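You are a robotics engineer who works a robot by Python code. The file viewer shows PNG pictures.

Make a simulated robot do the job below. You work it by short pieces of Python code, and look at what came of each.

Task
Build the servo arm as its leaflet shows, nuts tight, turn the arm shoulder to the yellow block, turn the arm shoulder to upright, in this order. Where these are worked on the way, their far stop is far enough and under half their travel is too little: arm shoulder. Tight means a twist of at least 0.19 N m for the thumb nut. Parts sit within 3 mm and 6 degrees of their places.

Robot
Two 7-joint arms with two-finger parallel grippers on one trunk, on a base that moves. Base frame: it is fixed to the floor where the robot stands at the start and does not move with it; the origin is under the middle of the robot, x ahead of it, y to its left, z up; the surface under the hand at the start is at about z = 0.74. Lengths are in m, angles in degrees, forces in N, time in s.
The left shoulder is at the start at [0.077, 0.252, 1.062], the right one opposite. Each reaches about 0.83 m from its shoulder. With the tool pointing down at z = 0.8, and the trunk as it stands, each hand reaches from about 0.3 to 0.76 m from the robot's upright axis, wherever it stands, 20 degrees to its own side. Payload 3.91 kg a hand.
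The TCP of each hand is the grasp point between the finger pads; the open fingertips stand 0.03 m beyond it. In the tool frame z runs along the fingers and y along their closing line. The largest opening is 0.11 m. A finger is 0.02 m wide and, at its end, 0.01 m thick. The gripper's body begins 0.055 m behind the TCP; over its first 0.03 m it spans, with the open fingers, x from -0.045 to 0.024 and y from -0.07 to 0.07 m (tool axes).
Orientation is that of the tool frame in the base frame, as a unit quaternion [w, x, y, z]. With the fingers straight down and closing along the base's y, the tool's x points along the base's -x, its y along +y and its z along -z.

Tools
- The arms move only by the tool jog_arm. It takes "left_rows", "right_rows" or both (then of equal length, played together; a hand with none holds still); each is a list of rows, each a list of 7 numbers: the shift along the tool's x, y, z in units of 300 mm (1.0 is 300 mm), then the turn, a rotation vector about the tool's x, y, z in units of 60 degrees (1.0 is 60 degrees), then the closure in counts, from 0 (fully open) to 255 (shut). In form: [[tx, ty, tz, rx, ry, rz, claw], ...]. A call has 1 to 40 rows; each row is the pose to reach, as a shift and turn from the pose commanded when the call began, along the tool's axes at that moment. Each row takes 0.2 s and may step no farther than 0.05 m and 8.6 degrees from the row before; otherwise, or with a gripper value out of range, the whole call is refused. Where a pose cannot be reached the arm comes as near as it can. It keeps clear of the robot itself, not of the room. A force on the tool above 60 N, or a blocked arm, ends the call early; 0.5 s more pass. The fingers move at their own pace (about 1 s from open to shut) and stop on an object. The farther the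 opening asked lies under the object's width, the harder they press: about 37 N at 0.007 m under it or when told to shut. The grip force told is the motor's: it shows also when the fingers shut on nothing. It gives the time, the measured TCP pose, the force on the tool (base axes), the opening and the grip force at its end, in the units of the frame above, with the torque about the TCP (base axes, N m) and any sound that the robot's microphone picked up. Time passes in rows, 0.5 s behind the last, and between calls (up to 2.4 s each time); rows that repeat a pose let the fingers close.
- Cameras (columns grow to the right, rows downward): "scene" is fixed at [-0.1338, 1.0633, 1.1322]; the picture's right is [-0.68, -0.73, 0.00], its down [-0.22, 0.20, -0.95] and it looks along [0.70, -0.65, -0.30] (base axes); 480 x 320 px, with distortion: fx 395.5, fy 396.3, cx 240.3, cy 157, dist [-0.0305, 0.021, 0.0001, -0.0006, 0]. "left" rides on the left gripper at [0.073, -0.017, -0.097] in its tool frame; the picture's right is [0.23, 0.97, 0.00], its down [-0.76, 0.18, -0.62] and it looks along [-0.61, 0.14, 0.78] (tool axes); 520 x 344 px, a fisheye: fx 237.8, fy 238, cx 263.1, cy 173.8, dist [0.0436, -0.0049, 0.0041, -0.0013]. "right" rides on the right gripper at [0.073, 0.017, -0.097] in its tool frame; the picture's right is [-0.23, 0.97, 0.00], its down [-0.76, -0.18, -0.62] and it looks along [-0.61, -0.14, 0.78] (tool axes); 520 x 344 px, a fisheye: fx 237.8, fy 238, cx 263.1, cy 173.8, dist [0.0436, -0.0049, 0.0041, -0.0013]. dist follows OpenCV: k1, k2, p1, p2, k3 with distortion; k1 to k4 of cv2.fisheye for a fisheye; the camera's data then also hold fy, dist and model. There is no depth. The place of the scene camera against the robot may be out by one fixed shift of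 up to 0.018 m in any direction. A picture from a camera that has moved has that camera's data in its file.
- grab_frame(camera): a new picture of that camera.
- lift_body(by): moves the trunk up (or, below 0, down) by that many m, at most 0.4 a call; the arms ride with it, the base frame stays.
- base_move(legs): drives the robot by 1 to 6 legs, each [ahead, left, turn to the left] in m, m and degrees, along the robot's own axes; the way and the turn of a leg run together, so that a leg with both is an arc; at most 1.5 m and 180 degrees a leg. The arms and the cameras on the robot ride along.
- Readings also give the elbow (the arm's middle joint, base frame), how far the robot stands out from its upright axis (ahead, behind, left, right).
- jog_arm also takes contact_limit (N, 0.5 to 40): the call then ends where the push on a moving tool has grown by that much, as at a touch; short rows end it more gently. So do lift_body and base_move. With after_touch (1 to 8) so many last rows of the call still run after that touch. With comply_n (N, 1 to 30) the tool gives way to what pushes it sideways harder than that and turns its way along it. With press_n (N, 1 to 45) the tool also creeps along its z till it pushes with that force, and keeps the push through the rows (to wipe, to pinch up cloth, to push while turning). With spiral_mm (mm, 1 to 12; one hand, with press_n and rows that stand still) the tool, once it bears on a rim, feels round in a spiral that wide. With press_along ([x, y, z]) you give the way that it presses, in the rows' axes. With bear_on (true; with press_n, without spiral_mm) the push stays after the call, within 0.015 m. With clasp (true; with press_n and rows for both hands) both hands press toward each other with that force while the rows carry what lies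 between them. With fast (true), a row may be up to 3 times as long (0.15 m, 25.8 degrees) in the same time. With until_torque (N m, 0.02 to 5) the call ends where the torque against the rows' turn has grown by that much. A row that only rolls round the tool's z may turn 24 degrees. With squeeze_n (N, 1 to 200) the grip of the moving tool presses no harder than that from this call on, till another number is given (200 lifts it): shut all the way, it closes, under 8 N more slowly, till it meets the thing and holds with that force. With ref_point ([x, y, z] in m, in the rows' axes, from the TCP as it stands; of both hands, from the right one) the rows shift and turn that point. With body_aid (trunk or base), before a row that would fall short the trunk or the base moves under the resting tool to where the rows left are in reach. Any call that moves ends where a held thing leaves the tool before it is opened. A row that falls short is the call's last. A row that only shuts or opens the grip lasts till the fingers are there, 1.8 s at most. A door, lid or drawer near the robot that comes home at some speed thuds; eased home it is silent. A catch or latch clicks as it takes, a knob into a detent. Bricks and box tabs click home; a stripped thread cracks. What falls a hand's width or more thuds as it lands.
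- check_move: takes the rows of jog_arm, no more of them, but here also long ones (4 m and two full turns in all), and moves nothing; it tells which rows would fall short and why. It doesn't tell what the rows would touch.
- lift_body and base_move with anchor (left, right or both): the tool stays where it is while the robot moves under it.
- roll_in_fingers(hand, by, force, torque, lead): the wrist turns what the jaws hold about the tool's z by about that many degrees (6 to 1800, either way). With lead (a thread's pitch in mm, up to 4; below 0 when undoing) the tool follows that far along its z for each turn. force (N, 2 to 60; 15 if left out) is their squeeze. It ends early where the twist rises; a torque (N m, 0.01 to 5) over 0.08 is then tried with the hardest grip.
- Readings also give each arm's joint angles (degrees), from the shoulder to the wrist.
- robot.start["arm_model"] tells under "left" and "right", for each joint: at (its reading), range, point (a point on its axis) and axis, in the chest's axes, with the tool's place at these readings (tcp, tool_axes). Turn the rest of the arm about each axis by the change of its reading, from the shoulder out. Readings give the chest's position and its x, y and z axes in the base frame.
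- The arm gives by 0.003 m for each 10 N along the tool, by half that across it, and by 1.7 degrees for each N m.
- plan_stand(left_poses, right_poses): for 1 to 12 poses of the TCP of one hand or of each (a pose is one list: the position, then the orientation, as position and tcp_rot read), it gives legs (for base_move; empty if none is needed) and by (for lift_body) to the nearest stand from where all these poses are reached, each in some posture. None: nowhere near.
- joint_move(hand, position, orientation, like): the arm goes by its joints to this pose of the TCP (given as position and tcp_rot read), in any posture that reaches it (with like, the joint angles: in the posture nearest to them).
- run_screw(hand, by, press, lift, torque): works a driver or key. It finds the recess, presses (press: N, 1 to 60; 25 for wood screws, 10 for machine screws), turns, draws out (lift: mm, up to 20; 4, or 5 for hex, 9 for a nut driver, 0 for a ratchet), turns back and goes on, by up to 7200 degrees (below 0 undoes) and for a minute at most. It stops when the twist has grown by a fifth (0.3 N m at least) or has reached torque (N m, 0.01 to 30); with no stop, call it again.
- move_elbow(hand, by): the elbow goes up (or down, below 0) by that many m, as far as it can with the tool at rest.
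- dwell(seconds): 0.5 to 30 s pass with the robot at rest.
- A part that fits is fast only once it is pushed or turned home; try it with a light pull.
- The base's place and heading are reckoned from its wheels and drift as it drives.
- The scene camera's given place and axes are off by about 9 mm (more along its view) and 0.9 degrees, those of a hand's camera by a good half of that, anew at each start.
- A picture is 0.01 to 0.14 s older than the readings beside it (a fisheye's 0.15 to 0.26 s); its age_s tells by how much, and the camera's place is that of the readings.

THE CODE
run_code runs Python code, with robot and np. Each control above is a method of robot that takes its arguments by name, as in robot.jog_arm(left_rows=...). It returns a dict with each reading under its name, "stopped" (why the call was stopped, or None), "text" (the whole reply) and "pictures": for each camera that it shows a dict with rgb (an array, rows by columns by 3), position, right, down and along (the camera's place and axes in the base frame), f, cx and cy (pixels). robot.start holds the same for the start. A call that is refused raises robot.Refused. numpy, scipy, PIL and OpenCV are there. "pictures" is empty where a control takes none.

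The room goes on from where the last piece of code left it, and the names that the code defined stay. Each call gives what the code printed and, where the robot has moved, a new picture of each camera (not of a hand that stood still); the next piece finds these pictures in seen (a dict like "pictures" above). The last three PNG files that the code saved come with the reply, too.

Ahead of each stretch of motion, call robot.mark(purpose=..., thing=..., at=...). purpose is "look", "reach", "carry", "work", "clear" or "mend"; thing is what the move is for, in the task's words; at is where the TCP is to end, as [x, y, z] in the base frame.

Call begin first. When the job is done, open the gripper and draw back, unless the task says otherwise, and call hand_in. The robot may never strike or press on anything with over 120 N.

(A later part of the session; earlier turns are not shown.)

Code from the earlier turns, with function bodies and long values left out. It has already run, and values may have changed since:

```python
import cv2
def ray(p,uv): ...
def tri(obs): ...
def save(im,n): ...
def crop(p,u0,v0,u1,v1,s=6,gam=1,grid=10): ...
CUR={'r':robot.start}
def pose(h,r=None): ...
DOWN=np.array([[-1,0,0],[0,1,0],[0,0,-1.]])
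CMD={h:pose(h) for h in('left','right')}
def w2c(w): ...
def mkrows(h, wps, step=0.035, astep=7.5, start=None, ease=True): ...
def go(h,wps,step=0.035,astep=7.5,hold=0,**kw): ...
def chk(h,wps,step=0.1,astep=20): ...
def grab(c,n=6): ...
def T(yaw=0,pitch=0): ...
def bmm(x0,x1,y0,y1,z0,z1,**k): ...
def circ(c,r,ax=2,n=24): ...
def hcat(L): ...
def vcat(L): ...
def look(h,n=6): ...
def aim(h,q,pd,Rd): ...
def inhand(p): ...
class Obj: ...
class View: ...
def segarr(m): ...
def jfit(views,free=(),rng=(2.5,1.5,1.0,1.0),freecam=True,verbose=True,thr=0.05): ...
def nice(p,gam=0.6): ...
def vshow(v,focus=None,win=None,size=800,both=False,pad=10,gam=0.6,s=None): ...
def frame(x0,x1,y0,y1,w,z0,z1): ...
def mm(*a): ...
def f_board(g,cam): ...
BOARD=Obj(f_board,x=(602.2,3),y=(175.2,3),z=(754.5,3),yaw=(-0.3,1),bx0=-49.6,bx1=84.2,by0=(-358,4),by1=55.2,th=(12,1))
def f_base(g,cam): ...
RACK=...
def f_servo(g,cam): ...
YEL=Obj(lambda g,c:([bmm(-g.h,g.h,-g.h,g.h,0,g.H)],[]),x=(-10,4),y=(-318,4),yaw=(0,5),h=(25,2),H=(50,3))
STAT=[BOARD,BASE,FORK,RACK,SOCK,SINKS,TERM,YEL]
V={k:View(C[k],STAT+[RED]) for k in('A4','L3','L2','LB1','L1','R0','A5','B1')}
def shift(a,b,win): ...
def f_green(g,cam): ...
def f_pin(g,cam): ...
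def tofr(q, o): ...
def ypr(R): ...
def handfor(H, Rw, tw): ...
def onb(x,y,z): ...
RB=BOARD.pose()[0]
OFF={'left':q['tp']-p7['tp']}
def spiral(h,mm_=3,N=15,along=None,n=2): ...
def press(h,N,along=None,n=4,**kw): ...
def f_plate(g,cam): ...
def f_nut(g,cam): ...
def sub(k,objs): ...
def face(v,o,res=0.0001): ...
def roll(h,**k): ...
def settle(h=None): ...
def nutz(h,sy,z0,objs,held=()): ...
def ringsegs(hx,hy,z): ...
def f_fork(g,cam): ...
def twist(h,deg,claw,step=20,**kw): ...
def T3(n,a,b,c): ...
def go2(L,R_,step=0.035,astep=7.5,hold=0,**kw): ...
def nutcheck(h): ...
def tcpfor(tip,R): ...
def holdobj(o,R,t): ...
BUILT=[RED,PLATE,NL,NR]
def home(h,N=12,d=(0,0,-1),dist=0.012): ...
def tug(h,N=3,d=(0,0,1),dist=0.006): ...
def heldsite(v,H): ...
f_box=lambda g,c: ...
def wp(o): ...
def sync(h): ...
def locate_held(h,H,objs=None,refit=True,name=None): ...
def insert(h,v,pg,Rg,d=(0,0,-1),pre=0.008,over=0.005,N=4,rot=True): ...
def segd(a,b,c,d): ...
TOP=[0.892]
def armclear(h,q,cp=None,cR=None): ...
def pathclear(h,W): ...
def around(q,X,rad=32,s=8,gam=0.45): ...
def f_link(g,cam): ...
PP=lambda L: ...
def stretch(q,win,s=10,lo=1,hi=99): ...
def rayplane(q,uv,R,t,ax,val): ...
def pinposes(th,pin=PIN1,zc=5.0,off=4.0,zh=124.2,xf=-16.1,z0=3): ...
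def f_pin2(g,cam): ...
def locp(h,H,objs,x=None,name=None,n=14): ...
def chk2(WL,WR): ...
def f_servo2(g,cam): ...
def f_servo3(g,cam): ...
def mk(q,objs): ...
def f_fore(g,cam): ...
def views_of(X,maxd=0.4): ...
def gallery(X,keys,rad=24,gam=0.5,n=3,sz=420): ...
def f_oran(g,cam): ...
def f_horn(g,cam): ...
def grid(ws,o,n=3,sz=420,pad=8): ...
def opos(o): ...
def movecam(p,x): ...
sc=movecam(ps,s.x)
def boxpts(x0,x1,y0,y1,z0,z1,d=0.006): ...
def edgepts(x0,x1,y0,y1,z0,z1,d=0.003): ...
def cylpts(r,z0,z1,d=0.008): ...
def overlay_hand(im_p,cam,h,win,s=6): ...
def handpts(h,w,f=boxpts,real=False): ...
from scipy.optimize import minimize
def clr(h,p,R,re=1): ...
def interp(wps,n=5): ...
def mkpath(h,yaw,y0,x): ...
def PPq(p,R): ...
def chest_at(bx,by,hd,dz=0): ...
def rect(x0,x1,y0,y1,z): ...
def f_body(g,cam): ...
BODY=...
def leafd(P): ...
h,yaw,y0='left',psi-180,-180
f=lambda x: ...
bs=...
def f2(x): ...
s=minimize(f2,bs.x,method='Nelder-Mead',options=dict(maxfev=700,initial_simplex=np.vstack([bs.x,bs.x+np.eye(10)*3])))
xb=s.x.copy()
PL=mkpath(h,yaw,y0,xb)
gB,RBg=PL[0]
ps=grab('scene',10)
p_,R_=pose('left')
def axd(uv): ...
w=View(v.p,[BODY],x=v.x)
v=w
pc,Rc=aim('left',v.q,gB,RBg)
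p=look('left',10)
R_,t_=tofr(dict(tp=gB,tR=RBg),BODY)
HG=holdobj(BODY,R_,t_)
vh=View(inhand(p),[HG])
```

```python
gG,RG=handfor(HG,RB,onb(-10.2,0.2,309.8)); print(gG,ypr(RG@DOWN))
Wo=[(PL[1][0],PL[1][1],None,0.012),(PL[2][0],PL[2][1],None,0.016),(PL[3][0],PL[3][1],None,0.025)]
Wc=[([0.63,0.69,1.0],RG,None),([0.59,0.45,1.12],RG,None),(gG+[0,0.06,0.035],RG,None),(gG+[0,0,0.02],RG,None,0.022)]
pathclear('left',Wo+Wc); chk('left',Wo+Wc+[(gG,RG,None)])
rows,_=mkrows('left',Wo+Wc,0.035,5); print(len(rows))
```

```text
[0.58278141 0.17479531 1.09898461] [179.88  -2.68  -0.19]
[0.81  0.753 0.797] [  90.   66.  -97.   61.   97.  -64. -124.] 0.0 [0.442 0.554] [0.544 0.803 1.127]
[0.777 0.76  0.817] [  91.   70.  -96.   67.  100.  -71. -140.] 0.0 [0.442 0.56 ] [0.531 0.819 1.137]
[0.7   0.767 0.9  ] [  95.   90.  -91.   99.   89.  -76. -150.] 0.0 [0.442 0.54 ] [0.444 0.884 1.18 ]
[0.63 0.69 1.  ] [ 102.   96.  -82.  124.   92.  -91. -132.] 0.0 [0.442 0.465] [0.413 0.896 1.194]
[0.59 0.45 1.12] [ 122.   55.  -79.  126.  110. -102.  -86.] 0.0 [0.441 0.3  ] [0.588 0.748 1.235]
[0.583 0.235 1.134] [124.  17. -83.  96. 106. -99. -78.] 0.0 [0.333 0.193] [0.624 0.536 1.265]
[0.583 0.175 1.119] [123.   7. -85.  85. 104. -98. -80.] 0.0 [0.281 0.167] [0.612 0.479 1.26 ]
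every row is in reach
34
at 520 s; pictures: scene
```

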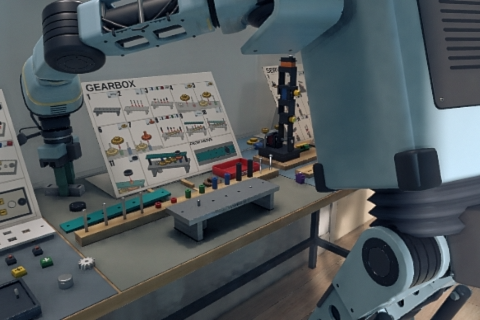

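```python
robot.mark(purpose='carry',thing='gripper body',at=[float(a) for a in gG])
r=go('left',Wo+Wc,astep=5,hold=2)
p=look('left',12); vh=View(inhand(p),[HG]); jfit([vh],[HG],freecam=False,rng=(2,1,1))
v=View(p,STAT+BUILT,sig=(4,4,2,.3,.25,.25),held=[HG]); jfit([v],rng=(5,3,2,1.2,1)); V['L36']=v; OFF['left']=v.q['tp']-pose('left')[0]; heldsite(v,HG)
save(vshow(v,win=(130,0,420,230),size=1000),'a.png'); save(vshow(v,win=(225,0,320,130),both=True,gam=0.45),'b.png')
ps=grab('scene',20); save(crop(ps,262,25,322,85,14,gam=0.6),'c.png')
```

```text
t 527.9 stopped: None | p [0.5824 0.1739 1.1197] z [-0.05  -0.    -0.999] y [ 0.002 -1.    -0.   ] F [-0.2, 0.3, -0.2] M [-0.01, 0.01, -0.02] w 0.0253 gf 36.1 q [122.7, 6.9, -83.7, 84.8, 103.6, -98.0, -80.0]
   > left joints allow a turn about the tool's z of: [90.0, -270.0]
   x=-9.69(0.1) y=0.01(0.1) z=-33.57(0.1) yaw=-179.97(0.1) pitch=-2.73(0.1) roll=-0.22(0.2)
view 0 [ 0. -0. -0. -0. -0. -0.] sd [0. 0. 0. 0. 0. 0.] n 395 med 0.13
view 0 [ 1.7   0.51  0.79 -0.11 -0.15  0.11] sd [0.31 0.15 0.32 0.04 0.05 0.03] n 726 med 0.14
held part in site [ -8.6  -0.6 331.3] [ 0.12  0.06 -0.24]
at 528 s; pictures: scene, left, a.png, b.png, c.png
```

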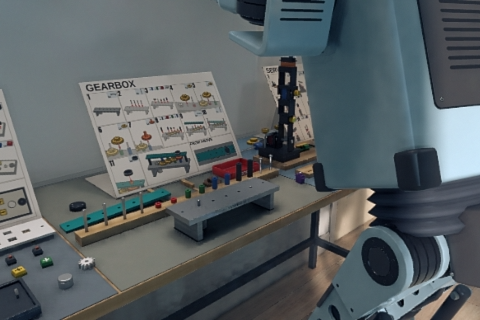

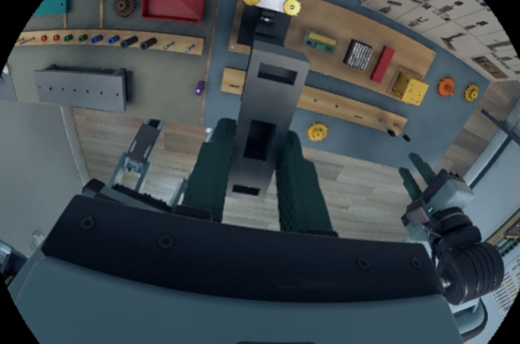

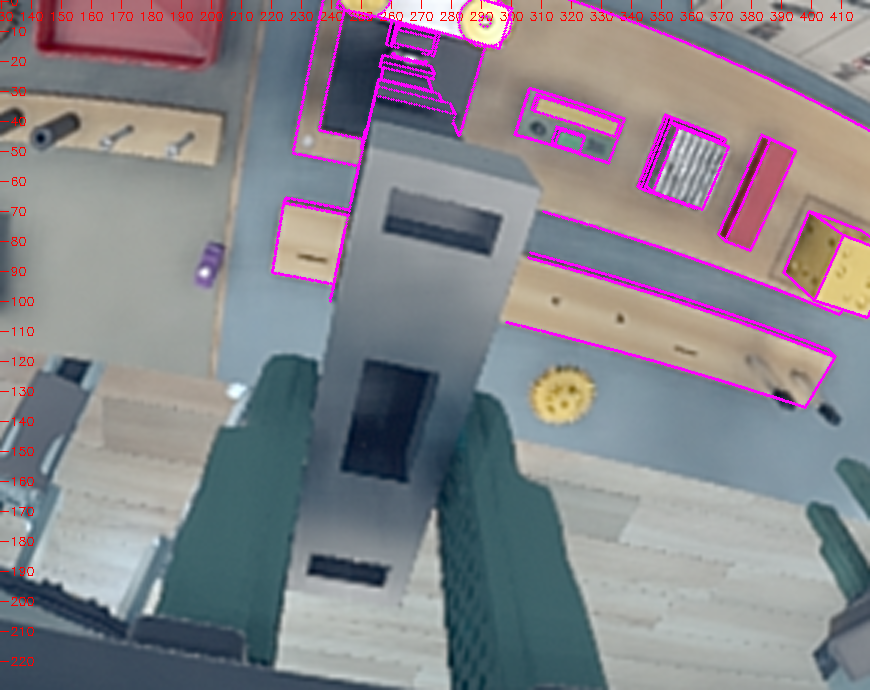

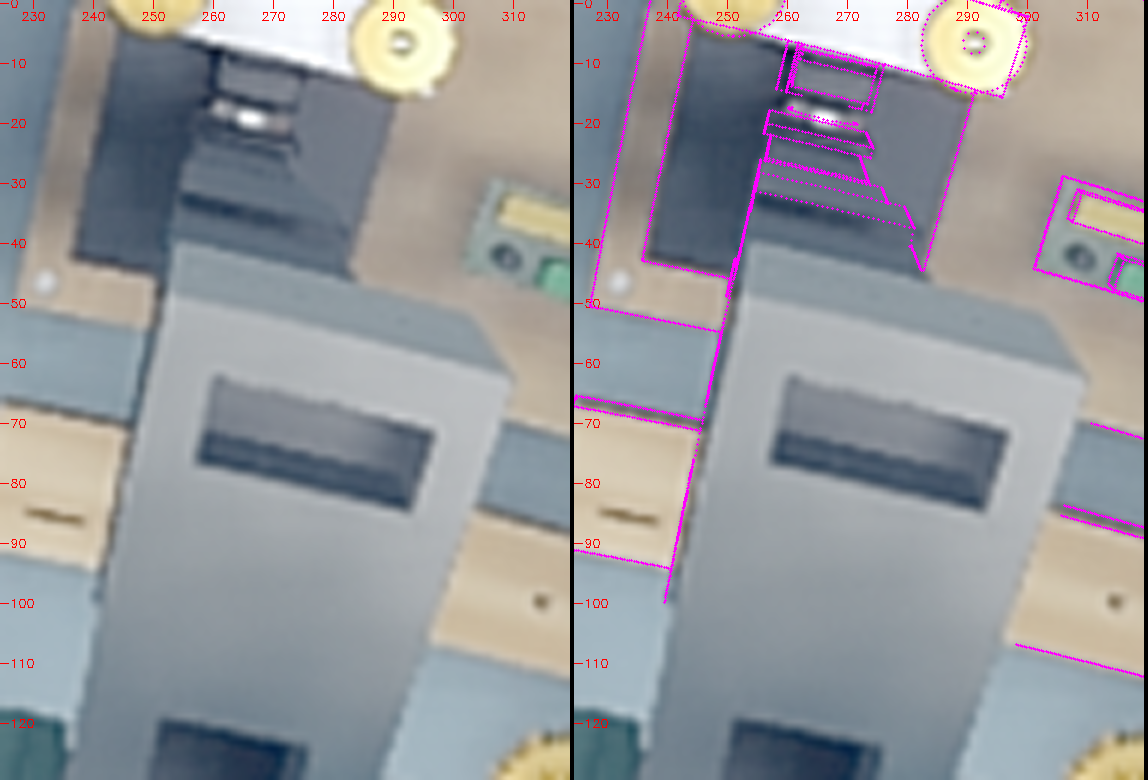

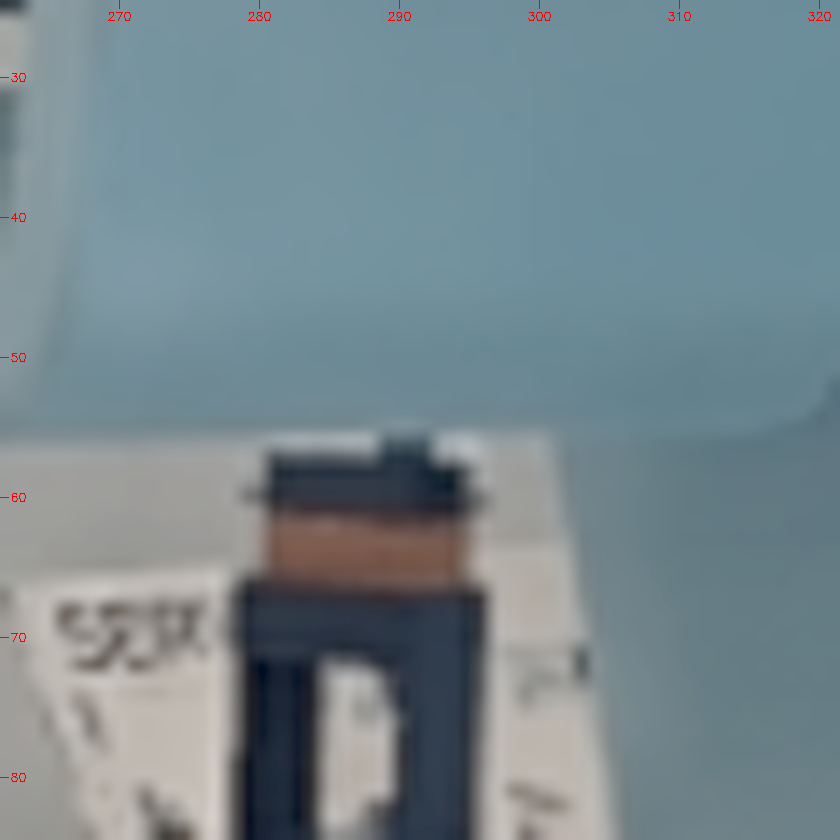

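```python
pg,Rg=handfor(HG,RB,onb(-10.2,0.3,309.8))
r=insert('left',v,pg,Rg,pre=0.013,over=0.005,N=5)
```

```text
t 530.4 stopped: stopped in row 9 (left hand): the force on the tool changed by as much as was asked; the commanded pose now lies on the row's line, as far along as the tool got | p [0.5806 0.1738 1.0977] z [-0.042  0.004 -0.999] y [-0.008 -1.    -0.004] F [-0.1, -0.6, -0.1] M [-0.02, -0.04, 0.0] w 0.0253 gf 36.5 q [120.6, 7.2, -84.7, 86.5, 101.5, -96.7, -79.6]
   > left joints allow a turn about the tool's z of: [90.0, -270.0]
   > heard: snap
   > stopped in row 9 (left hand): the force on the tool changed by as much as was asked; the commanded pose now lies on the row's line, as far along as the tool got
from goal mm [-0.2 -0.9 -0.5]
at 530 s; pictures: scene, left
```

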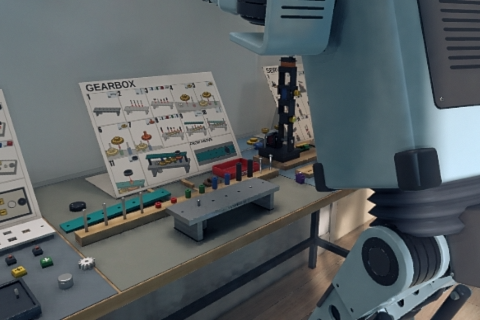

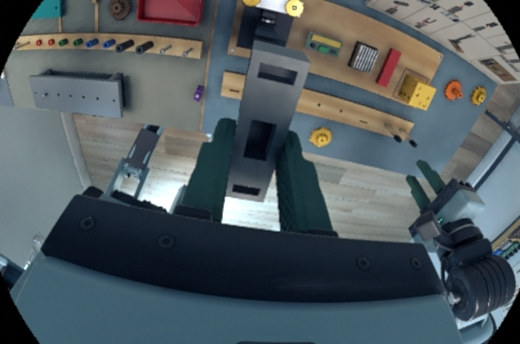

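```python
robot.mark(purpose='work',thing='gripper body',at=[float(a) for a in pg])
r=home('left',12); r=tug('left',3)
v,vh=locate_held('left',HG,objs=STAT+BUILT,name='L37'); RwB,twB=heldsite(v,HG)
def f_pur(g,cam):
    bs=[bmm(-g.L/2,g.L/2,-g.W/2,g.W/2,0,g.H),bmm(-g.E,-g.L/2,-g.W/2+.3,g.W/2-.3,g.e1-2,g.e1),bmm(g.L/2,g.E,-g.W/2+.3,g.W/2-.3,g.e1-2,g.e1),bmm(g.sx-3.7,g.sx+3.7,-3.7,3.7,g.H,g.H+g.bh,edges=False),bmm(g.sx-1.7,g.sx+1.7,-1.7,1.7,g.H,g.sz-.2,edges=False)]
    return bs,circ(mm(g.sx,0,g.H+g.bh),g.br*1e-3,2,12)+circ(mm(g.sx,0,g.sz),g.sr*1e-3,2,8)
tp_=tri([(V['L12'].q,(293.5,214)),(V['L28'].q,(279.3,206)),(V['L4'].q,(347.7,87)),(V['L11'].q,(290.7,151))]); print(tp_)
PUR=Obj(f_pur,x=(tp_[0][0]*1e3,2),y=(tp_[0][1]*1e3,2),z=(740.8,0),yaw=(-10,6),L=(22.7,.7),W=(12,.5),H=(22.5,1.5),E=(16,1),e1=(18,2),sx=(0,1.5),bh=(4,1),br=(5,1),sz=(tp_[0][2]*1e3-740.8,1.5),sr=(2.4,.4))
kp=['L12','L7','L4','L11','L28','L14']; wp_=[mk(V[k].q,[PUR]) for k in kp]; jfit(wp_,[PUR],rng=(3,2,1.5,1,1)); save(grid(wp_,PUR),'a.png')
def f_fing(g,cam):
    yb=lambda z:g.w0+(g.w1-g.w0)*z/g.H
    bs=[bmm(-g.t,g.t,-yb(g.z1),yb(g.z1),0,g.z1,edges=False),bmm(-g.tt,g.tt,-g.w1,g.w1,g.z1,g.H-.1,edges=False)]
    sg=rect(-g.tt,g.tt,-g.w1,g.w1,g.H)+rect(-g.tt,g.tt,-g.w2,g.w2,g.z1)
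    for sx in(-1,1):
        for sy in(-1,1): sg+=[(mm(sx*g.tt,sy*g.w2,g.z1),mm(sx*g.tt,sy*g.w1,g.H)),(mm(sx*g.t,sy*g.w0,1),mm(sx*g.t,sy*g.w3,g.z1-1))]
    return bs,sg
FA=Obj(f_fing,x=(491.3,1.5),y=(-134.6,1.5),z=(753.2,0),yaw=(0,2),pitch=(0,1.5),roll=(0,1.5),H=(62,2),z1=(47,3),t=(2.7,.5),tt=(3,.5),w0=(7.5,1),w3=(6,1),w2=(6.2,1),w1=(4.5,1))
FB=Obj(f_fing,**{k:(x,FA.sd[k]) for k,x in FA.v.items()}); FB.set(x=490.8,y=-179.8)
kf=['R14','R15','R19','R20','R35','R24']; wf=[mk(V[k].q,[FA,FB]) for k in kf]; jfit(wf,[FA,FB],rng=(3,2,1.5,1,1))
ims=[cv2.resize(vshow(w,focus=[FA,FB],size=500),(500,500)) for w in wf]; save(vcat([hcat(ims[:3]),hcat(ims[3:])]),'b.png')
```

```text
t 531.6 stopped: stopped in row 4 (left hand): the force on the tool changed by as much as was asked; the commanded pose now lies on the row's line, as far along as the tool got | p [0.5804 0.1736 1.0977] z [-0.042  0.006 -0.999] y [-0.008 -1.    -0.006] F [0.9, -0.3, -0.2] M [-0.06, -0.06, -0.01] w 0.0253 gf 36.5 q [120.4, 7.1, -84.5, 86.4, 101.3, -96.9, -79.6]
   > left joints allow a turn about the tool's z of: [90.0, -270.0]
   > stopped in row 4 (left hand): the force on the tool changed by as much as was asked; the commanded pose now lies on the row's line, as far along as the tool got
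moved mm [-0.2 -0.2  0. ]
t 532.7 stopped: stopped in row 3 (left hand): the force on the tool changed by as much as was asked; the commanded pose now lies on the row's line, as far along as the tool got | p [0.5809 0.1735 1.0978] z [-0.044  0.004 -0.999] y [-0.006 -1.    -0.004] F [-0.2, 0.7, 0.1] M [0.0, -0.03, 0.01] w 0.0253 gf 36.3 q [120.3, 7.1, -84.5, 86.3, 101.3, -97.0, -79.6]
   > left joints allow a turn about the tool's z of: [90.0, -270.0]
   > stopped in row 3 (left hand): the force on the tool changed by as much as was asked; the commanded pose now lies on the row's line, as far along as the tool got
moved mm [ 0.5 -0.1  0.1]
   x=-9.80(0.1) y=-0.25(0.1) z=-33.45(0.1) yaw=-179.93(0.1) pitch=-2.88(0.1) roll=0.47(0.3)
view 0 [ 0.  0. -0.  0. -0.  0.] sd [0. 0. 0. 0. 0. 0.] n 343 med 0.14
view 0 [ 2.67 -0.24  0.82 -0.09 -0.06  0.03] sd [0.25 0.3  0.32 0.03 0.04 0.04] n 714 med 0.14
held part in site [-10.1  -0.2 309.2] [-0.35 -0.46  0.77]
(array([0.46429923, 0.27354879, 0.76819583]), [0.3, 0.5, 0.1, 0.2])
   x=463.92(0.5) y=273.54(0.5) yaw=-9.49(0.3) L=22.93(0.1) W=12.06(0.1) H=21.94(0.2) E=15.76(0.1) e1=16.88(0.2) sx=-0.06(0.1) bh=6.11(0.2) br=2.65(0.1) sz=27.40(1.5) sr=2.40(0.4)
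view 0 [-0.15  0.19 -0.21 -0.03  0.04  0.03] sd [0.6  0.58 0.56 0.14 0.14 0.14] n 90 med 0.21
view 1 [ 0.51  0.21 -0.57  0.   -0.02  0.02] sd [0.58 0.63 0.69 0.14 0.14 0.14] n 74 med 0.24
view 2 [-0.28 -0.04  0.04  0.01  0.03  0.03] sd [0.61 0.65 0.8  0.15 0.14 0.13] n 69 med 0.28
view 3 [-0.12 -0.13 -0.06  0.    0.01  0.02] sd [0.66 0.65 0.82 0.14 0.13 0.13] n 52 med 0.18
view 4 [-0.09 -0.09  0.68  0.    0.01 -0.01] sd [0.65 0.77 0.76 0.14 0.14 0.13] n 37 med 0.21
view 5 [ 0.23 -0.13  0.01 -0.02 -0.01  0.  ] sd [0.69 0.79 0.7  0.14 0.14 0.13] n 32 med 0.14
   x=490.60(0.5) y=-135.18(0.5) yaw=-0.53(0.4) pitch=0.21(0.1) roll=-0.15(0.2) H=64.57(0.5) z1=47.84(0.6) t=3.04(0.1) tt=3.30(0.0) w0=8.24(0.1) w3=7.25(0.1) w2=6.64(0.1) w1=4.78(0.1)
   x=490.30(0.5) y=-180.20(0.5) yaw=0.63(0.5) pitch=0.39(0.2) roll=-0.16(0.2) H=64.49(0.5) z1=47.83(0.6) t=2.84(0.1) tt=3.37(0.1) w0=8.42(0.1) w3=7.35(0.1) w2=6.59(0.1) w1=4.64(0.1)
view 0 [ 0.27  0.11 -0.61  0.09  0.01 -0.  ] sd [0.57 0.54 0.6  0.12 0.13 0.12] n 176 med 0.13
view 1 [ 0.73  0.2  -0.83  0.01  0.04 -0.04] sd [0.56 0.51 0.54 0.12 0.13 0.12] n 263 med 0.13
view 2 [-0.14 -0.09  0.24 -0.01  0.03  0.03] sd [0.7  0.69 0.68 0.12 0.13 0.12] n 136 med 0.13
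view 3 [-0.17 -0.21  0.26 -0.02  0.06  0.07] sd [0.68 0.68 0.63 0.12 0.13 0.12] n 169 med 0.13
view 4 [ 0.14  0.33 -0.11 -0.02 -0.01  0.05] sd [0.64 0.66 0.83 0.13 0.12 0.13] n 37 med 0.1
view 5 [-0.29  0.08 -0.45 -0.01 -0.14  0.04] sd [0.54 0.71 0.64 0.12 0.12 0.12] n 124 med 0.12
at 533 s; pictures: scene, a.png, b.png
```

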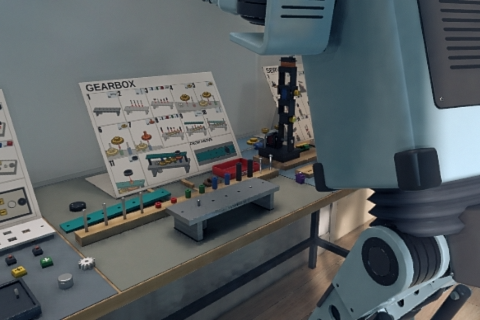

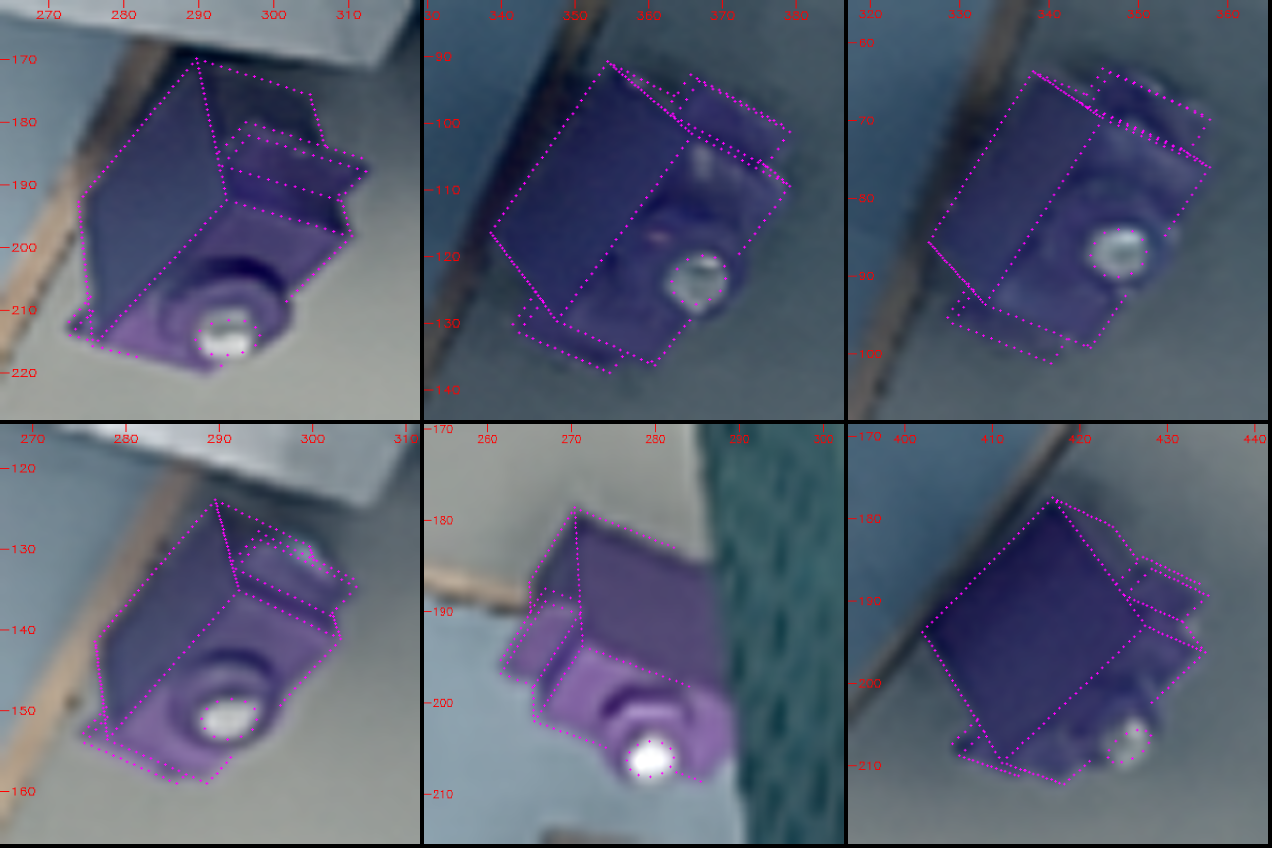

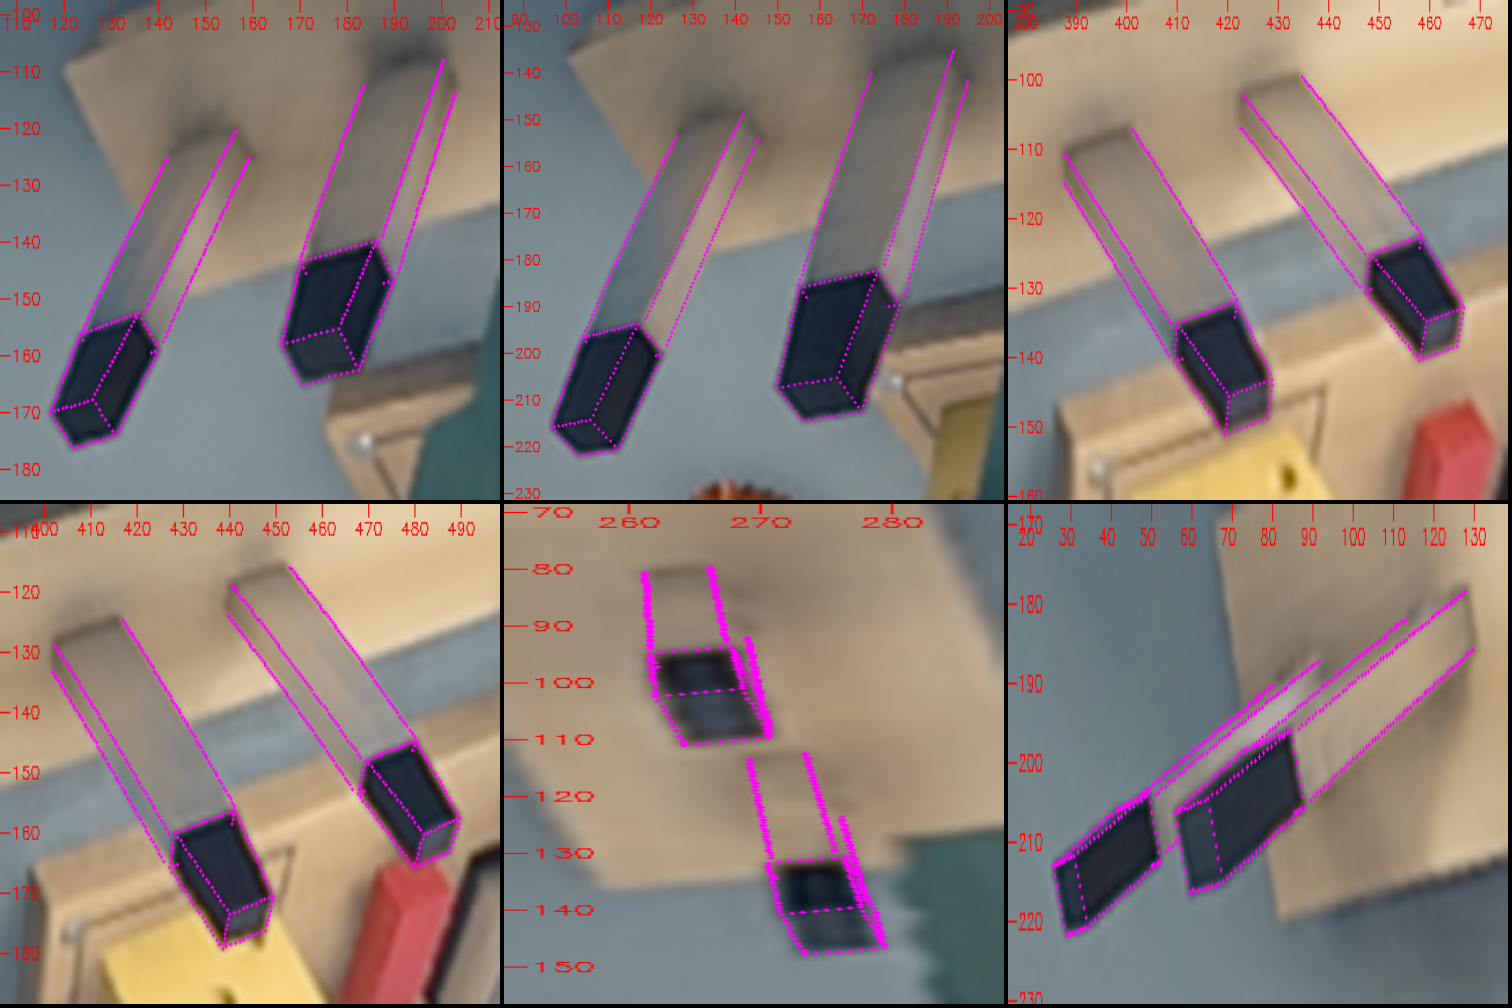

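```python
vh6=inhand(V['L35'].p); q=V['L35'].q; R_,t_=BODY.pose()
print('pocket floor',rayplane(q,(256,128.3),R_,t_,0,-12)); print('slot floor',rayplane(q,(273,62),R_,t_,0,37.1-3.45))
save(hcat([stretch(q,(235,92,285,145),12,1,80),stretch(q,(250,40,300,80),12,1,80)]),'a.png')
BODY.parent=BOARD; BODY.set(x=(-10.2,.4),y=(0,.4),z=(309.4,.7),yaw=(-0.2,.5)); BUILT.append(BODY); TOP[0]=1.09
PUR.set(bh=(3,0),br=(5,0),sz=(28,0),sr=(2.5,0))
Rp_=T(PUR.v['yaw']-180,0); gP=tcpfor(opos(PUR)+[0,0,0.012],Rp_)
pl_,Rl_=CMD['left']
WL=[(pl_+[0,0,0.028],None,None,0.02),([0.54,0.26,1.12],T(-183,0),w2c(0.03)),([0.47,0.285,0.98],Rp_,None),(gP+[0,0,0.035],Rp_,None)]
RA=T(-90,0); gA=tcpfor(opos(FA)+[0,0,0.0645-0.02],RA)
WR=[(gA+[0,0,0.036],RA,None,0.02)]
pathclear('left',WL+[(gP,Rp_,None)]); chk2(WL+[(gP,Rp_,None)],WR+[(gA,RA,None)])
```

```text
pocket floor [-12.          -1.25209446  12.03199916]
slot floor [33.65       -0.92643378 13.05391209]
[0.581 0.174 1.126] [123.   6. -83.  84. 103. -99. -80.] 0.0 [0.27  0.162] [0.611 0.474 1.261]
[0.54 0.26 1.12] [123.  20. -81. 110. 105. -98. -71.] 0.0 [0.34  0.186] [0.629 0.554 1.26 ]
[0.47  0.285 0.98 ] [110.  19. -93. 127.  87. -88. -62.] 0.0 [0.308 0.13 ] [0.635 0.545 1.181]
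[0.464 0.274 0.817] [  95.   15. -108.  116.   65.  -77.  -63.] 0.0 [0.279 0.109] [0.618 0.529 1.089]
[0.464 0.274 0.782] [  91.   14. -111.  112.   62.  -74.  -64.] 0.0 [0.277 0.113] [0.609 0.526 1.065]
every row is in reach
at 533 s; pictures: scene, a.png
```

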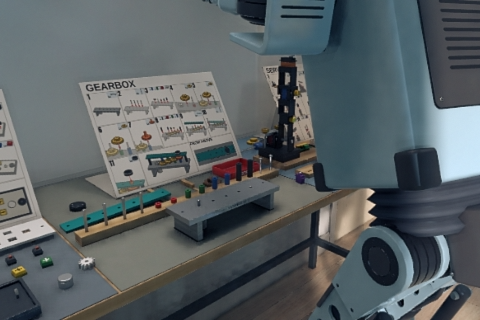

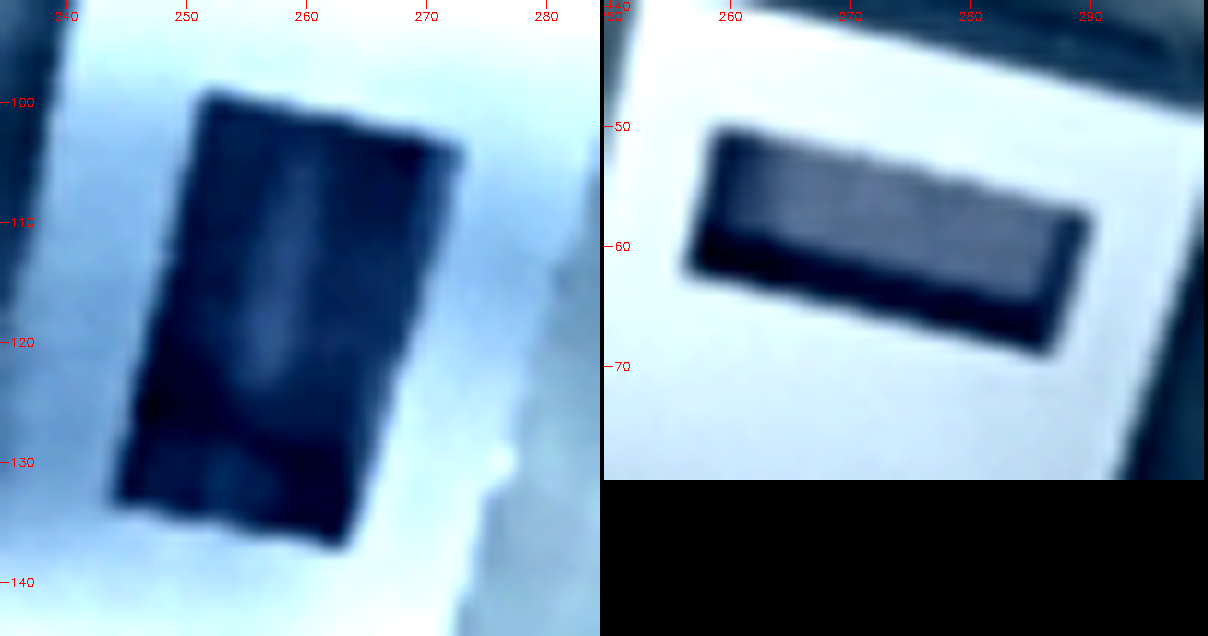

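```python
gP=tcpfor(opos(PUR)+[0,0,0.0125],Rp_)
robot.mark(purpose='clear',thing='gripper body',at=[float(a) for a in WL[0][0]])
r=go('left',[(pl_,None,w2c(0.038))],hold=1)
robot.mark(purpose='reach',thing='purple micro servo (left) and finger part (right)',at=[float(a) for a in gP])
WR=[(gA+[0,0,0.036],RA,None,0.006)]
r=go2(WL,WR,hold=2)
p=look('left',10); v=View(p,[PUR],sig=(2.5,2.5,1.5,.25,.25,.25)); jfit([v],rng=(4,2.5,1.5,1)); V['L38']=v
save(vshow(v,focus=[PUR],both=True,pad=15),'a.png')
p=look('right',10); v=View(p,[FA,FB,RACK,BOARD,YEL],sig=(2.5,2.5,1.5,.25,.25,.25),x=V['R35'].x); jfit([v],rng=(4,2.5,1.5,1)); V['R36']=v
save(vshow(v,focus=[FA,FB],both=True,pad=15),'b.png')
```

```text
t 533.4 stopped: None | p [0.5801 0.1743 1.0978] z [-0.044  0.004 -0.999] y [-0.006 -1.    -0.004] F [-0.8, 0.5, 0.3] M [0.05, 0.04, -0.01] w 0.0385 gf 0.1 q [120.3, 7.2, -84.4, 86.6, 101.3, -97.0, -79.5]
   > left joints allow a turn about the tool's z of: [90.0, -270.0]
t 536.9 stopped: None | p [0.4631 0.274  0.8161] z [ 0.     0.004 -1.   ] y [-0.165 -0.986 -0.004] F [0.7, -0.3, 0.1] M [-0.02, 0.0, -0.02] w 0.0302 gf 0.1 q [94.0, 15.3, -108.3, 115.5, 64.9, -77.8, -63.5]
   > left joints allow a turn about the tool's z of: [120.0, -260.0]
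   > right joints allow a turn about the tool's z of: [240.0, -100.0]
t 536.9 stopped: None | p [ 0.4917 -0.134   0.8636] z [ 0.003 -0.003 -1.   ] y [ 1.    -0.003  0.003] F [-0.1, 0.3, -0.4] M [0.01, 0.02, -0.01] w 0.024 gf 0.1 q [109.7, 58.8, -112.1, 100.0, -95.0, 67.3, -67.7]
   > left joints allow a turn about the tool's z of: [120.0, -260.0]
   > right joints allow a turn about the tool's z of: [240.0, -100.0]
view 0 [ 1.72  0.15  0.33  0.04 -0.05  0.02] sd [0.85 0.69 1.19 0.24 0.24 0.24] n 40 med 0.19
view 0 [ 1.83 -0.69 -2.18 -0.    0.05 -0.15] sd [0.25 0.25 0.19 0.05 0.06 0.08] n 507 med 0.13
at 537 s; pictures: scene, right, left, a.png, b.png
```

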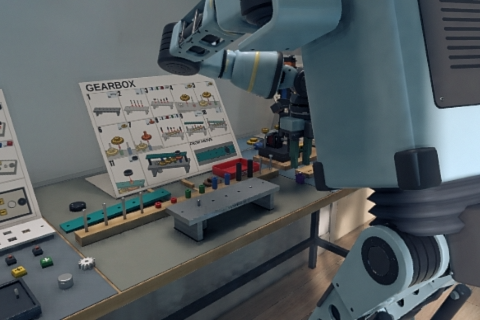

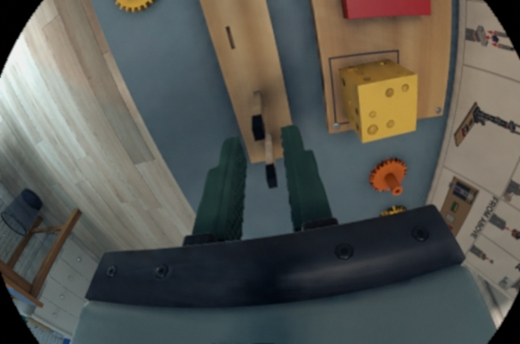

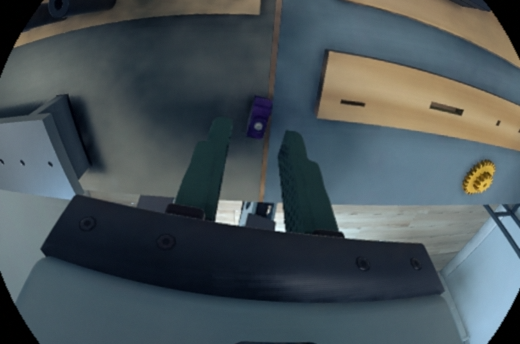

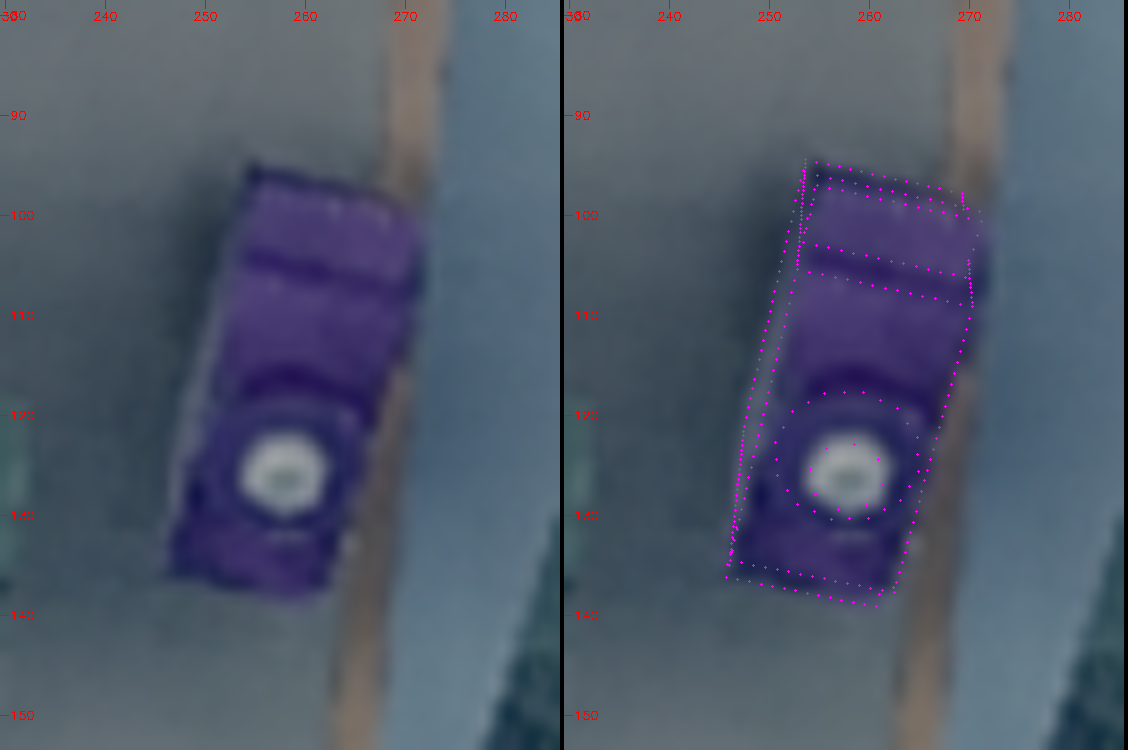

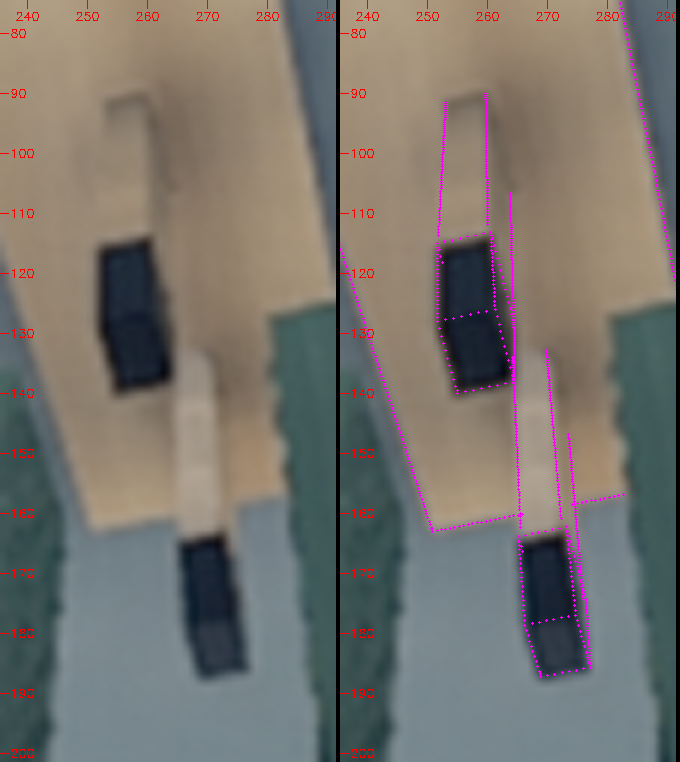

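```python
v=View(V['L38'].p,[PUR,RACK,BOARD],sig=(2.5,2.5,1.5,.25,.25,.25),x=V['L38'].x); jfit([v],rng=(3,2,1.5,1)); V['L38']=v
pc,Rc=aim('left',v.q,gP,Rp_); print(gP,pc)
robot.mark(purpose='reach',thing='purple micro servo',at=[float(a) for a in gP])
r=go('left',[(pc+[0,0,0.01],Rc,None,0.02),(pc,Rc,w2c(0.022),0.01)],hold=1)
r=go('left',[(pc,Rc,255)],squeeze_n=12)
r=go('left',[(pc,Rc,255)],squeeze_n=32,hold=1)
p=look('left',10); v=View(p,[RACK,BOARD],sig=(2,2,1.5,.25,.25,.25),x=v.x); jfit([v],rng=(3,2,1.5,1)); V['L39']=v
R_,t_=tofr(v.q,PUR); HU=holdobj(PUR,R_,t_); print(t_); HU.set(pitch=(0,.3),roll=(0,.3),y=(0,.3))
vh=View(inhand(p),[HU]); jfit([vh],[HU],freecam=False,rng=(2,1.5,1,1)); save(vshow(vh,focus=[HU],both=True),'b.png')
```

```text
view 0 [2.35 0.21 1.05 0.04 0.04 0.07] sd [0.62 0.53 0.37 0.07 0.21 0.17] n 258 med 0.12
[0.46391925 0.27354017 0.7821    ] [0.46244368 0.27236377 0.78135523]
t 537.9 stopped: None | p [0.4624 0.2739 0.7818] z [-0.002 -0.002 -1.   ] y [-0.163 -0.987  0.002] F [0.8, 0.3, 0.0] M [0.03, -0.04, -0.02] w 0.0223 gf 0.1 q [91.3, 14.4, -111.2, 111.7, 61.8, -74.4, -64.3]
   > left joints allow a turn about the tool's z of: [130.0, -280.0]
t 539.0 stopped: None | p [0.4623 0.2738 0.7817] z [-0.002 -0.002 -1.   ] y [-0.163 -0.987  0.002] F [0.6, -0.4, -0.8] M [-0.01, 0.03, -0.01] w 0.0115 gf 15.1 q [91.3, 14.4, -111.2, 111.7, 61.7, -74.4, -64.3]
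   > left joints allow a turn about the tool's z of: [130.0, -280.0]
t 539.5 stopped: None | p [0.4623 0.2738 0.7817] z [-0.002 -0.002 -1.   ] y [-0.163 -0.987  0.002] F [0.5, -0.3, -0.4] M [0.04, -0.01, 0.0] w 0.0113 gf 30.4 q [91.3, 14.4, -111.2, 111.7, 61.7, -74.4, -64.3]
   > left joints allow a turn about the tool's z of: [130.0, -280.0]
view 0 [ 1.07 -0.91 -1.12  0.02 -0.12  0.14] sd [0.47 0.34 0.43 0.07 0.2  0.15] n 273 med 0.13
[-0.00011075  0.00075792 -0.0415926 ]
   x=-0.03(0.3) y=0.13(0.2) z=-41.37(0.6) yaw=179.82(0.6) pitch=-0.15(0.3) roll=0.06(0.3)
view 0 [-0. -0. -0. -0. -0. -0.] sd [0. 0. 0. 0. 0. 0.] n 38 med 0.18
at 540 s; pictures: scene, left, b.png
```

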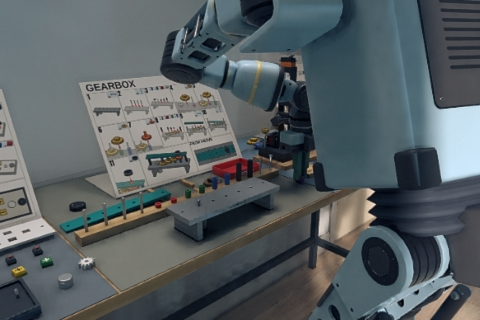

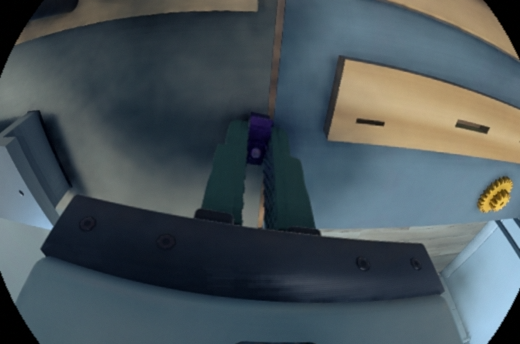

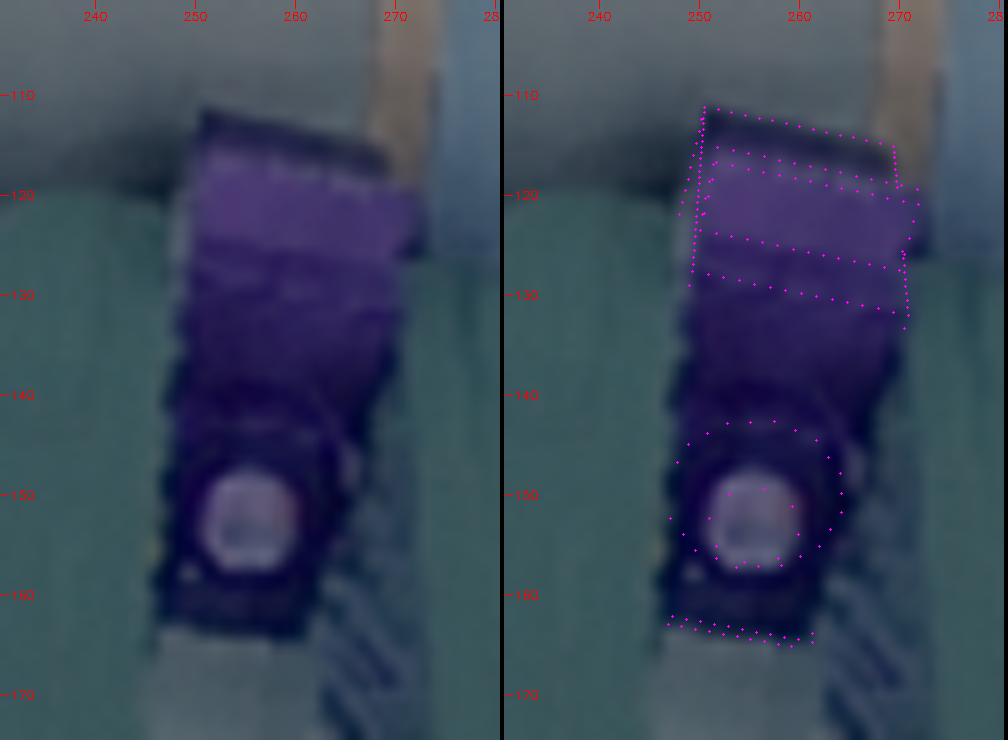

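```python
def onbody(x,y,z):
    R,t=BODY.pose(); return t+R@np.array([x,y,z])*1e-3
gU,RU=handfor(HU,BODY.pose()[0],onbody(0,0,11.6)); print(gU)
pc,Rc=CMD['left']
WU=[(pc+[0,0,0.025],Rc,None,0.015),([0.475,0.29,0.98],Rc,None),([0.53,0.265,1.135],RU,None),(gU+[-0.01,0.02,0.03],RU,None),(gU+[0,0,0.018],RU,None,0.015)]
chk('left',WU+[(gU,RU,None)])
robot.mark(purpose='carry',thing='purple micro servo',at=[float(a) for a in gU])
r=go('left',WU,hold=2)
def locb(h,H,name,x=None,refit=True):
    p=look(h,12); vh=View(inhand(p),[H])
    if refit: jfit([vh],[H],freecam=False,rng=(1.5,1,1))
    v=View(p,STAT+BUILT,sig=(2.5,2.5,2,.25,.25,.25),held=[H],x=x); jfit([v],rng=(4,2.5,1.5,1))
    w=View(p,[BODY],sig=(1.5,1.5,.5,.3,.1,.1),held=[H],x=v.x); jfit([w],rng=(2,1.5,1,1)); V[name]=w; OFF[h]=w.q['tp']-pose(h)[0]
    R,t=H.pose(); M=w.q['tR']@DOWN; Rb,tb=BODY.pose(); print('held part in body frame',np.round(Rb.T@(w.q['tp']+M@t-tb)*1e3,1),ypr(Rb.T@M@R)); return w,vh
v,vh=locb('left',HU,'L40',x=V['L37'].x)
save(vshow(v,focus=[BODY],both=True,pad=10),'b.png'); save(vshow(vh,focus=[HU],both=True),'a.png')
```

```text
[0.59104499 0.17488587 1.1177335 ]
every row is in reach
t 543.6 stopped: None | p [0.5919 0.1751 1.1358] z [-0.004 -0.    -1.   ] y [ 0. -1.  0.] F [-0.4, 0.4, 0.0] M [-0.01, 0.01, 0.0] w 0.0113 gf 30.2 q [123.8, 6.9, -83.0, 83.9, 102.2, -99.6, -80.8]
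   > left joints allow a turn about the tool's z of: [90.0, -270.0]
   x=-0.23(0.3) y=0.11(0.2) z=-41.13(0.6) yaw=179.79(0.6) pitch=-0.33(0.3) roll=0.05(0.3)
view 0 [ 0. -0. -0. -0. -0. -0.] sd [0. 0. 0. 0. 0. 0.] n 40 med 0.19
view 0 [ 1.94 -0.6  -0.52 -0.26 -0.07  0.08] sd [0.1  0.08 0.19 0.04 0.02 0.02] n 806 med 0.14
view 0 [ 2.09 -0.4  -0.34 -0.03 -0.    0.07] sd [0.23 0.28 0.28 0.13 0.09 0.1 ] n 148 med 0.14
held part in body frame [ 1.8  1.3 30. ] [ 0.25 -0.04  0.19]
at 544 s; pictures: scene, left, b.png, a.png
```

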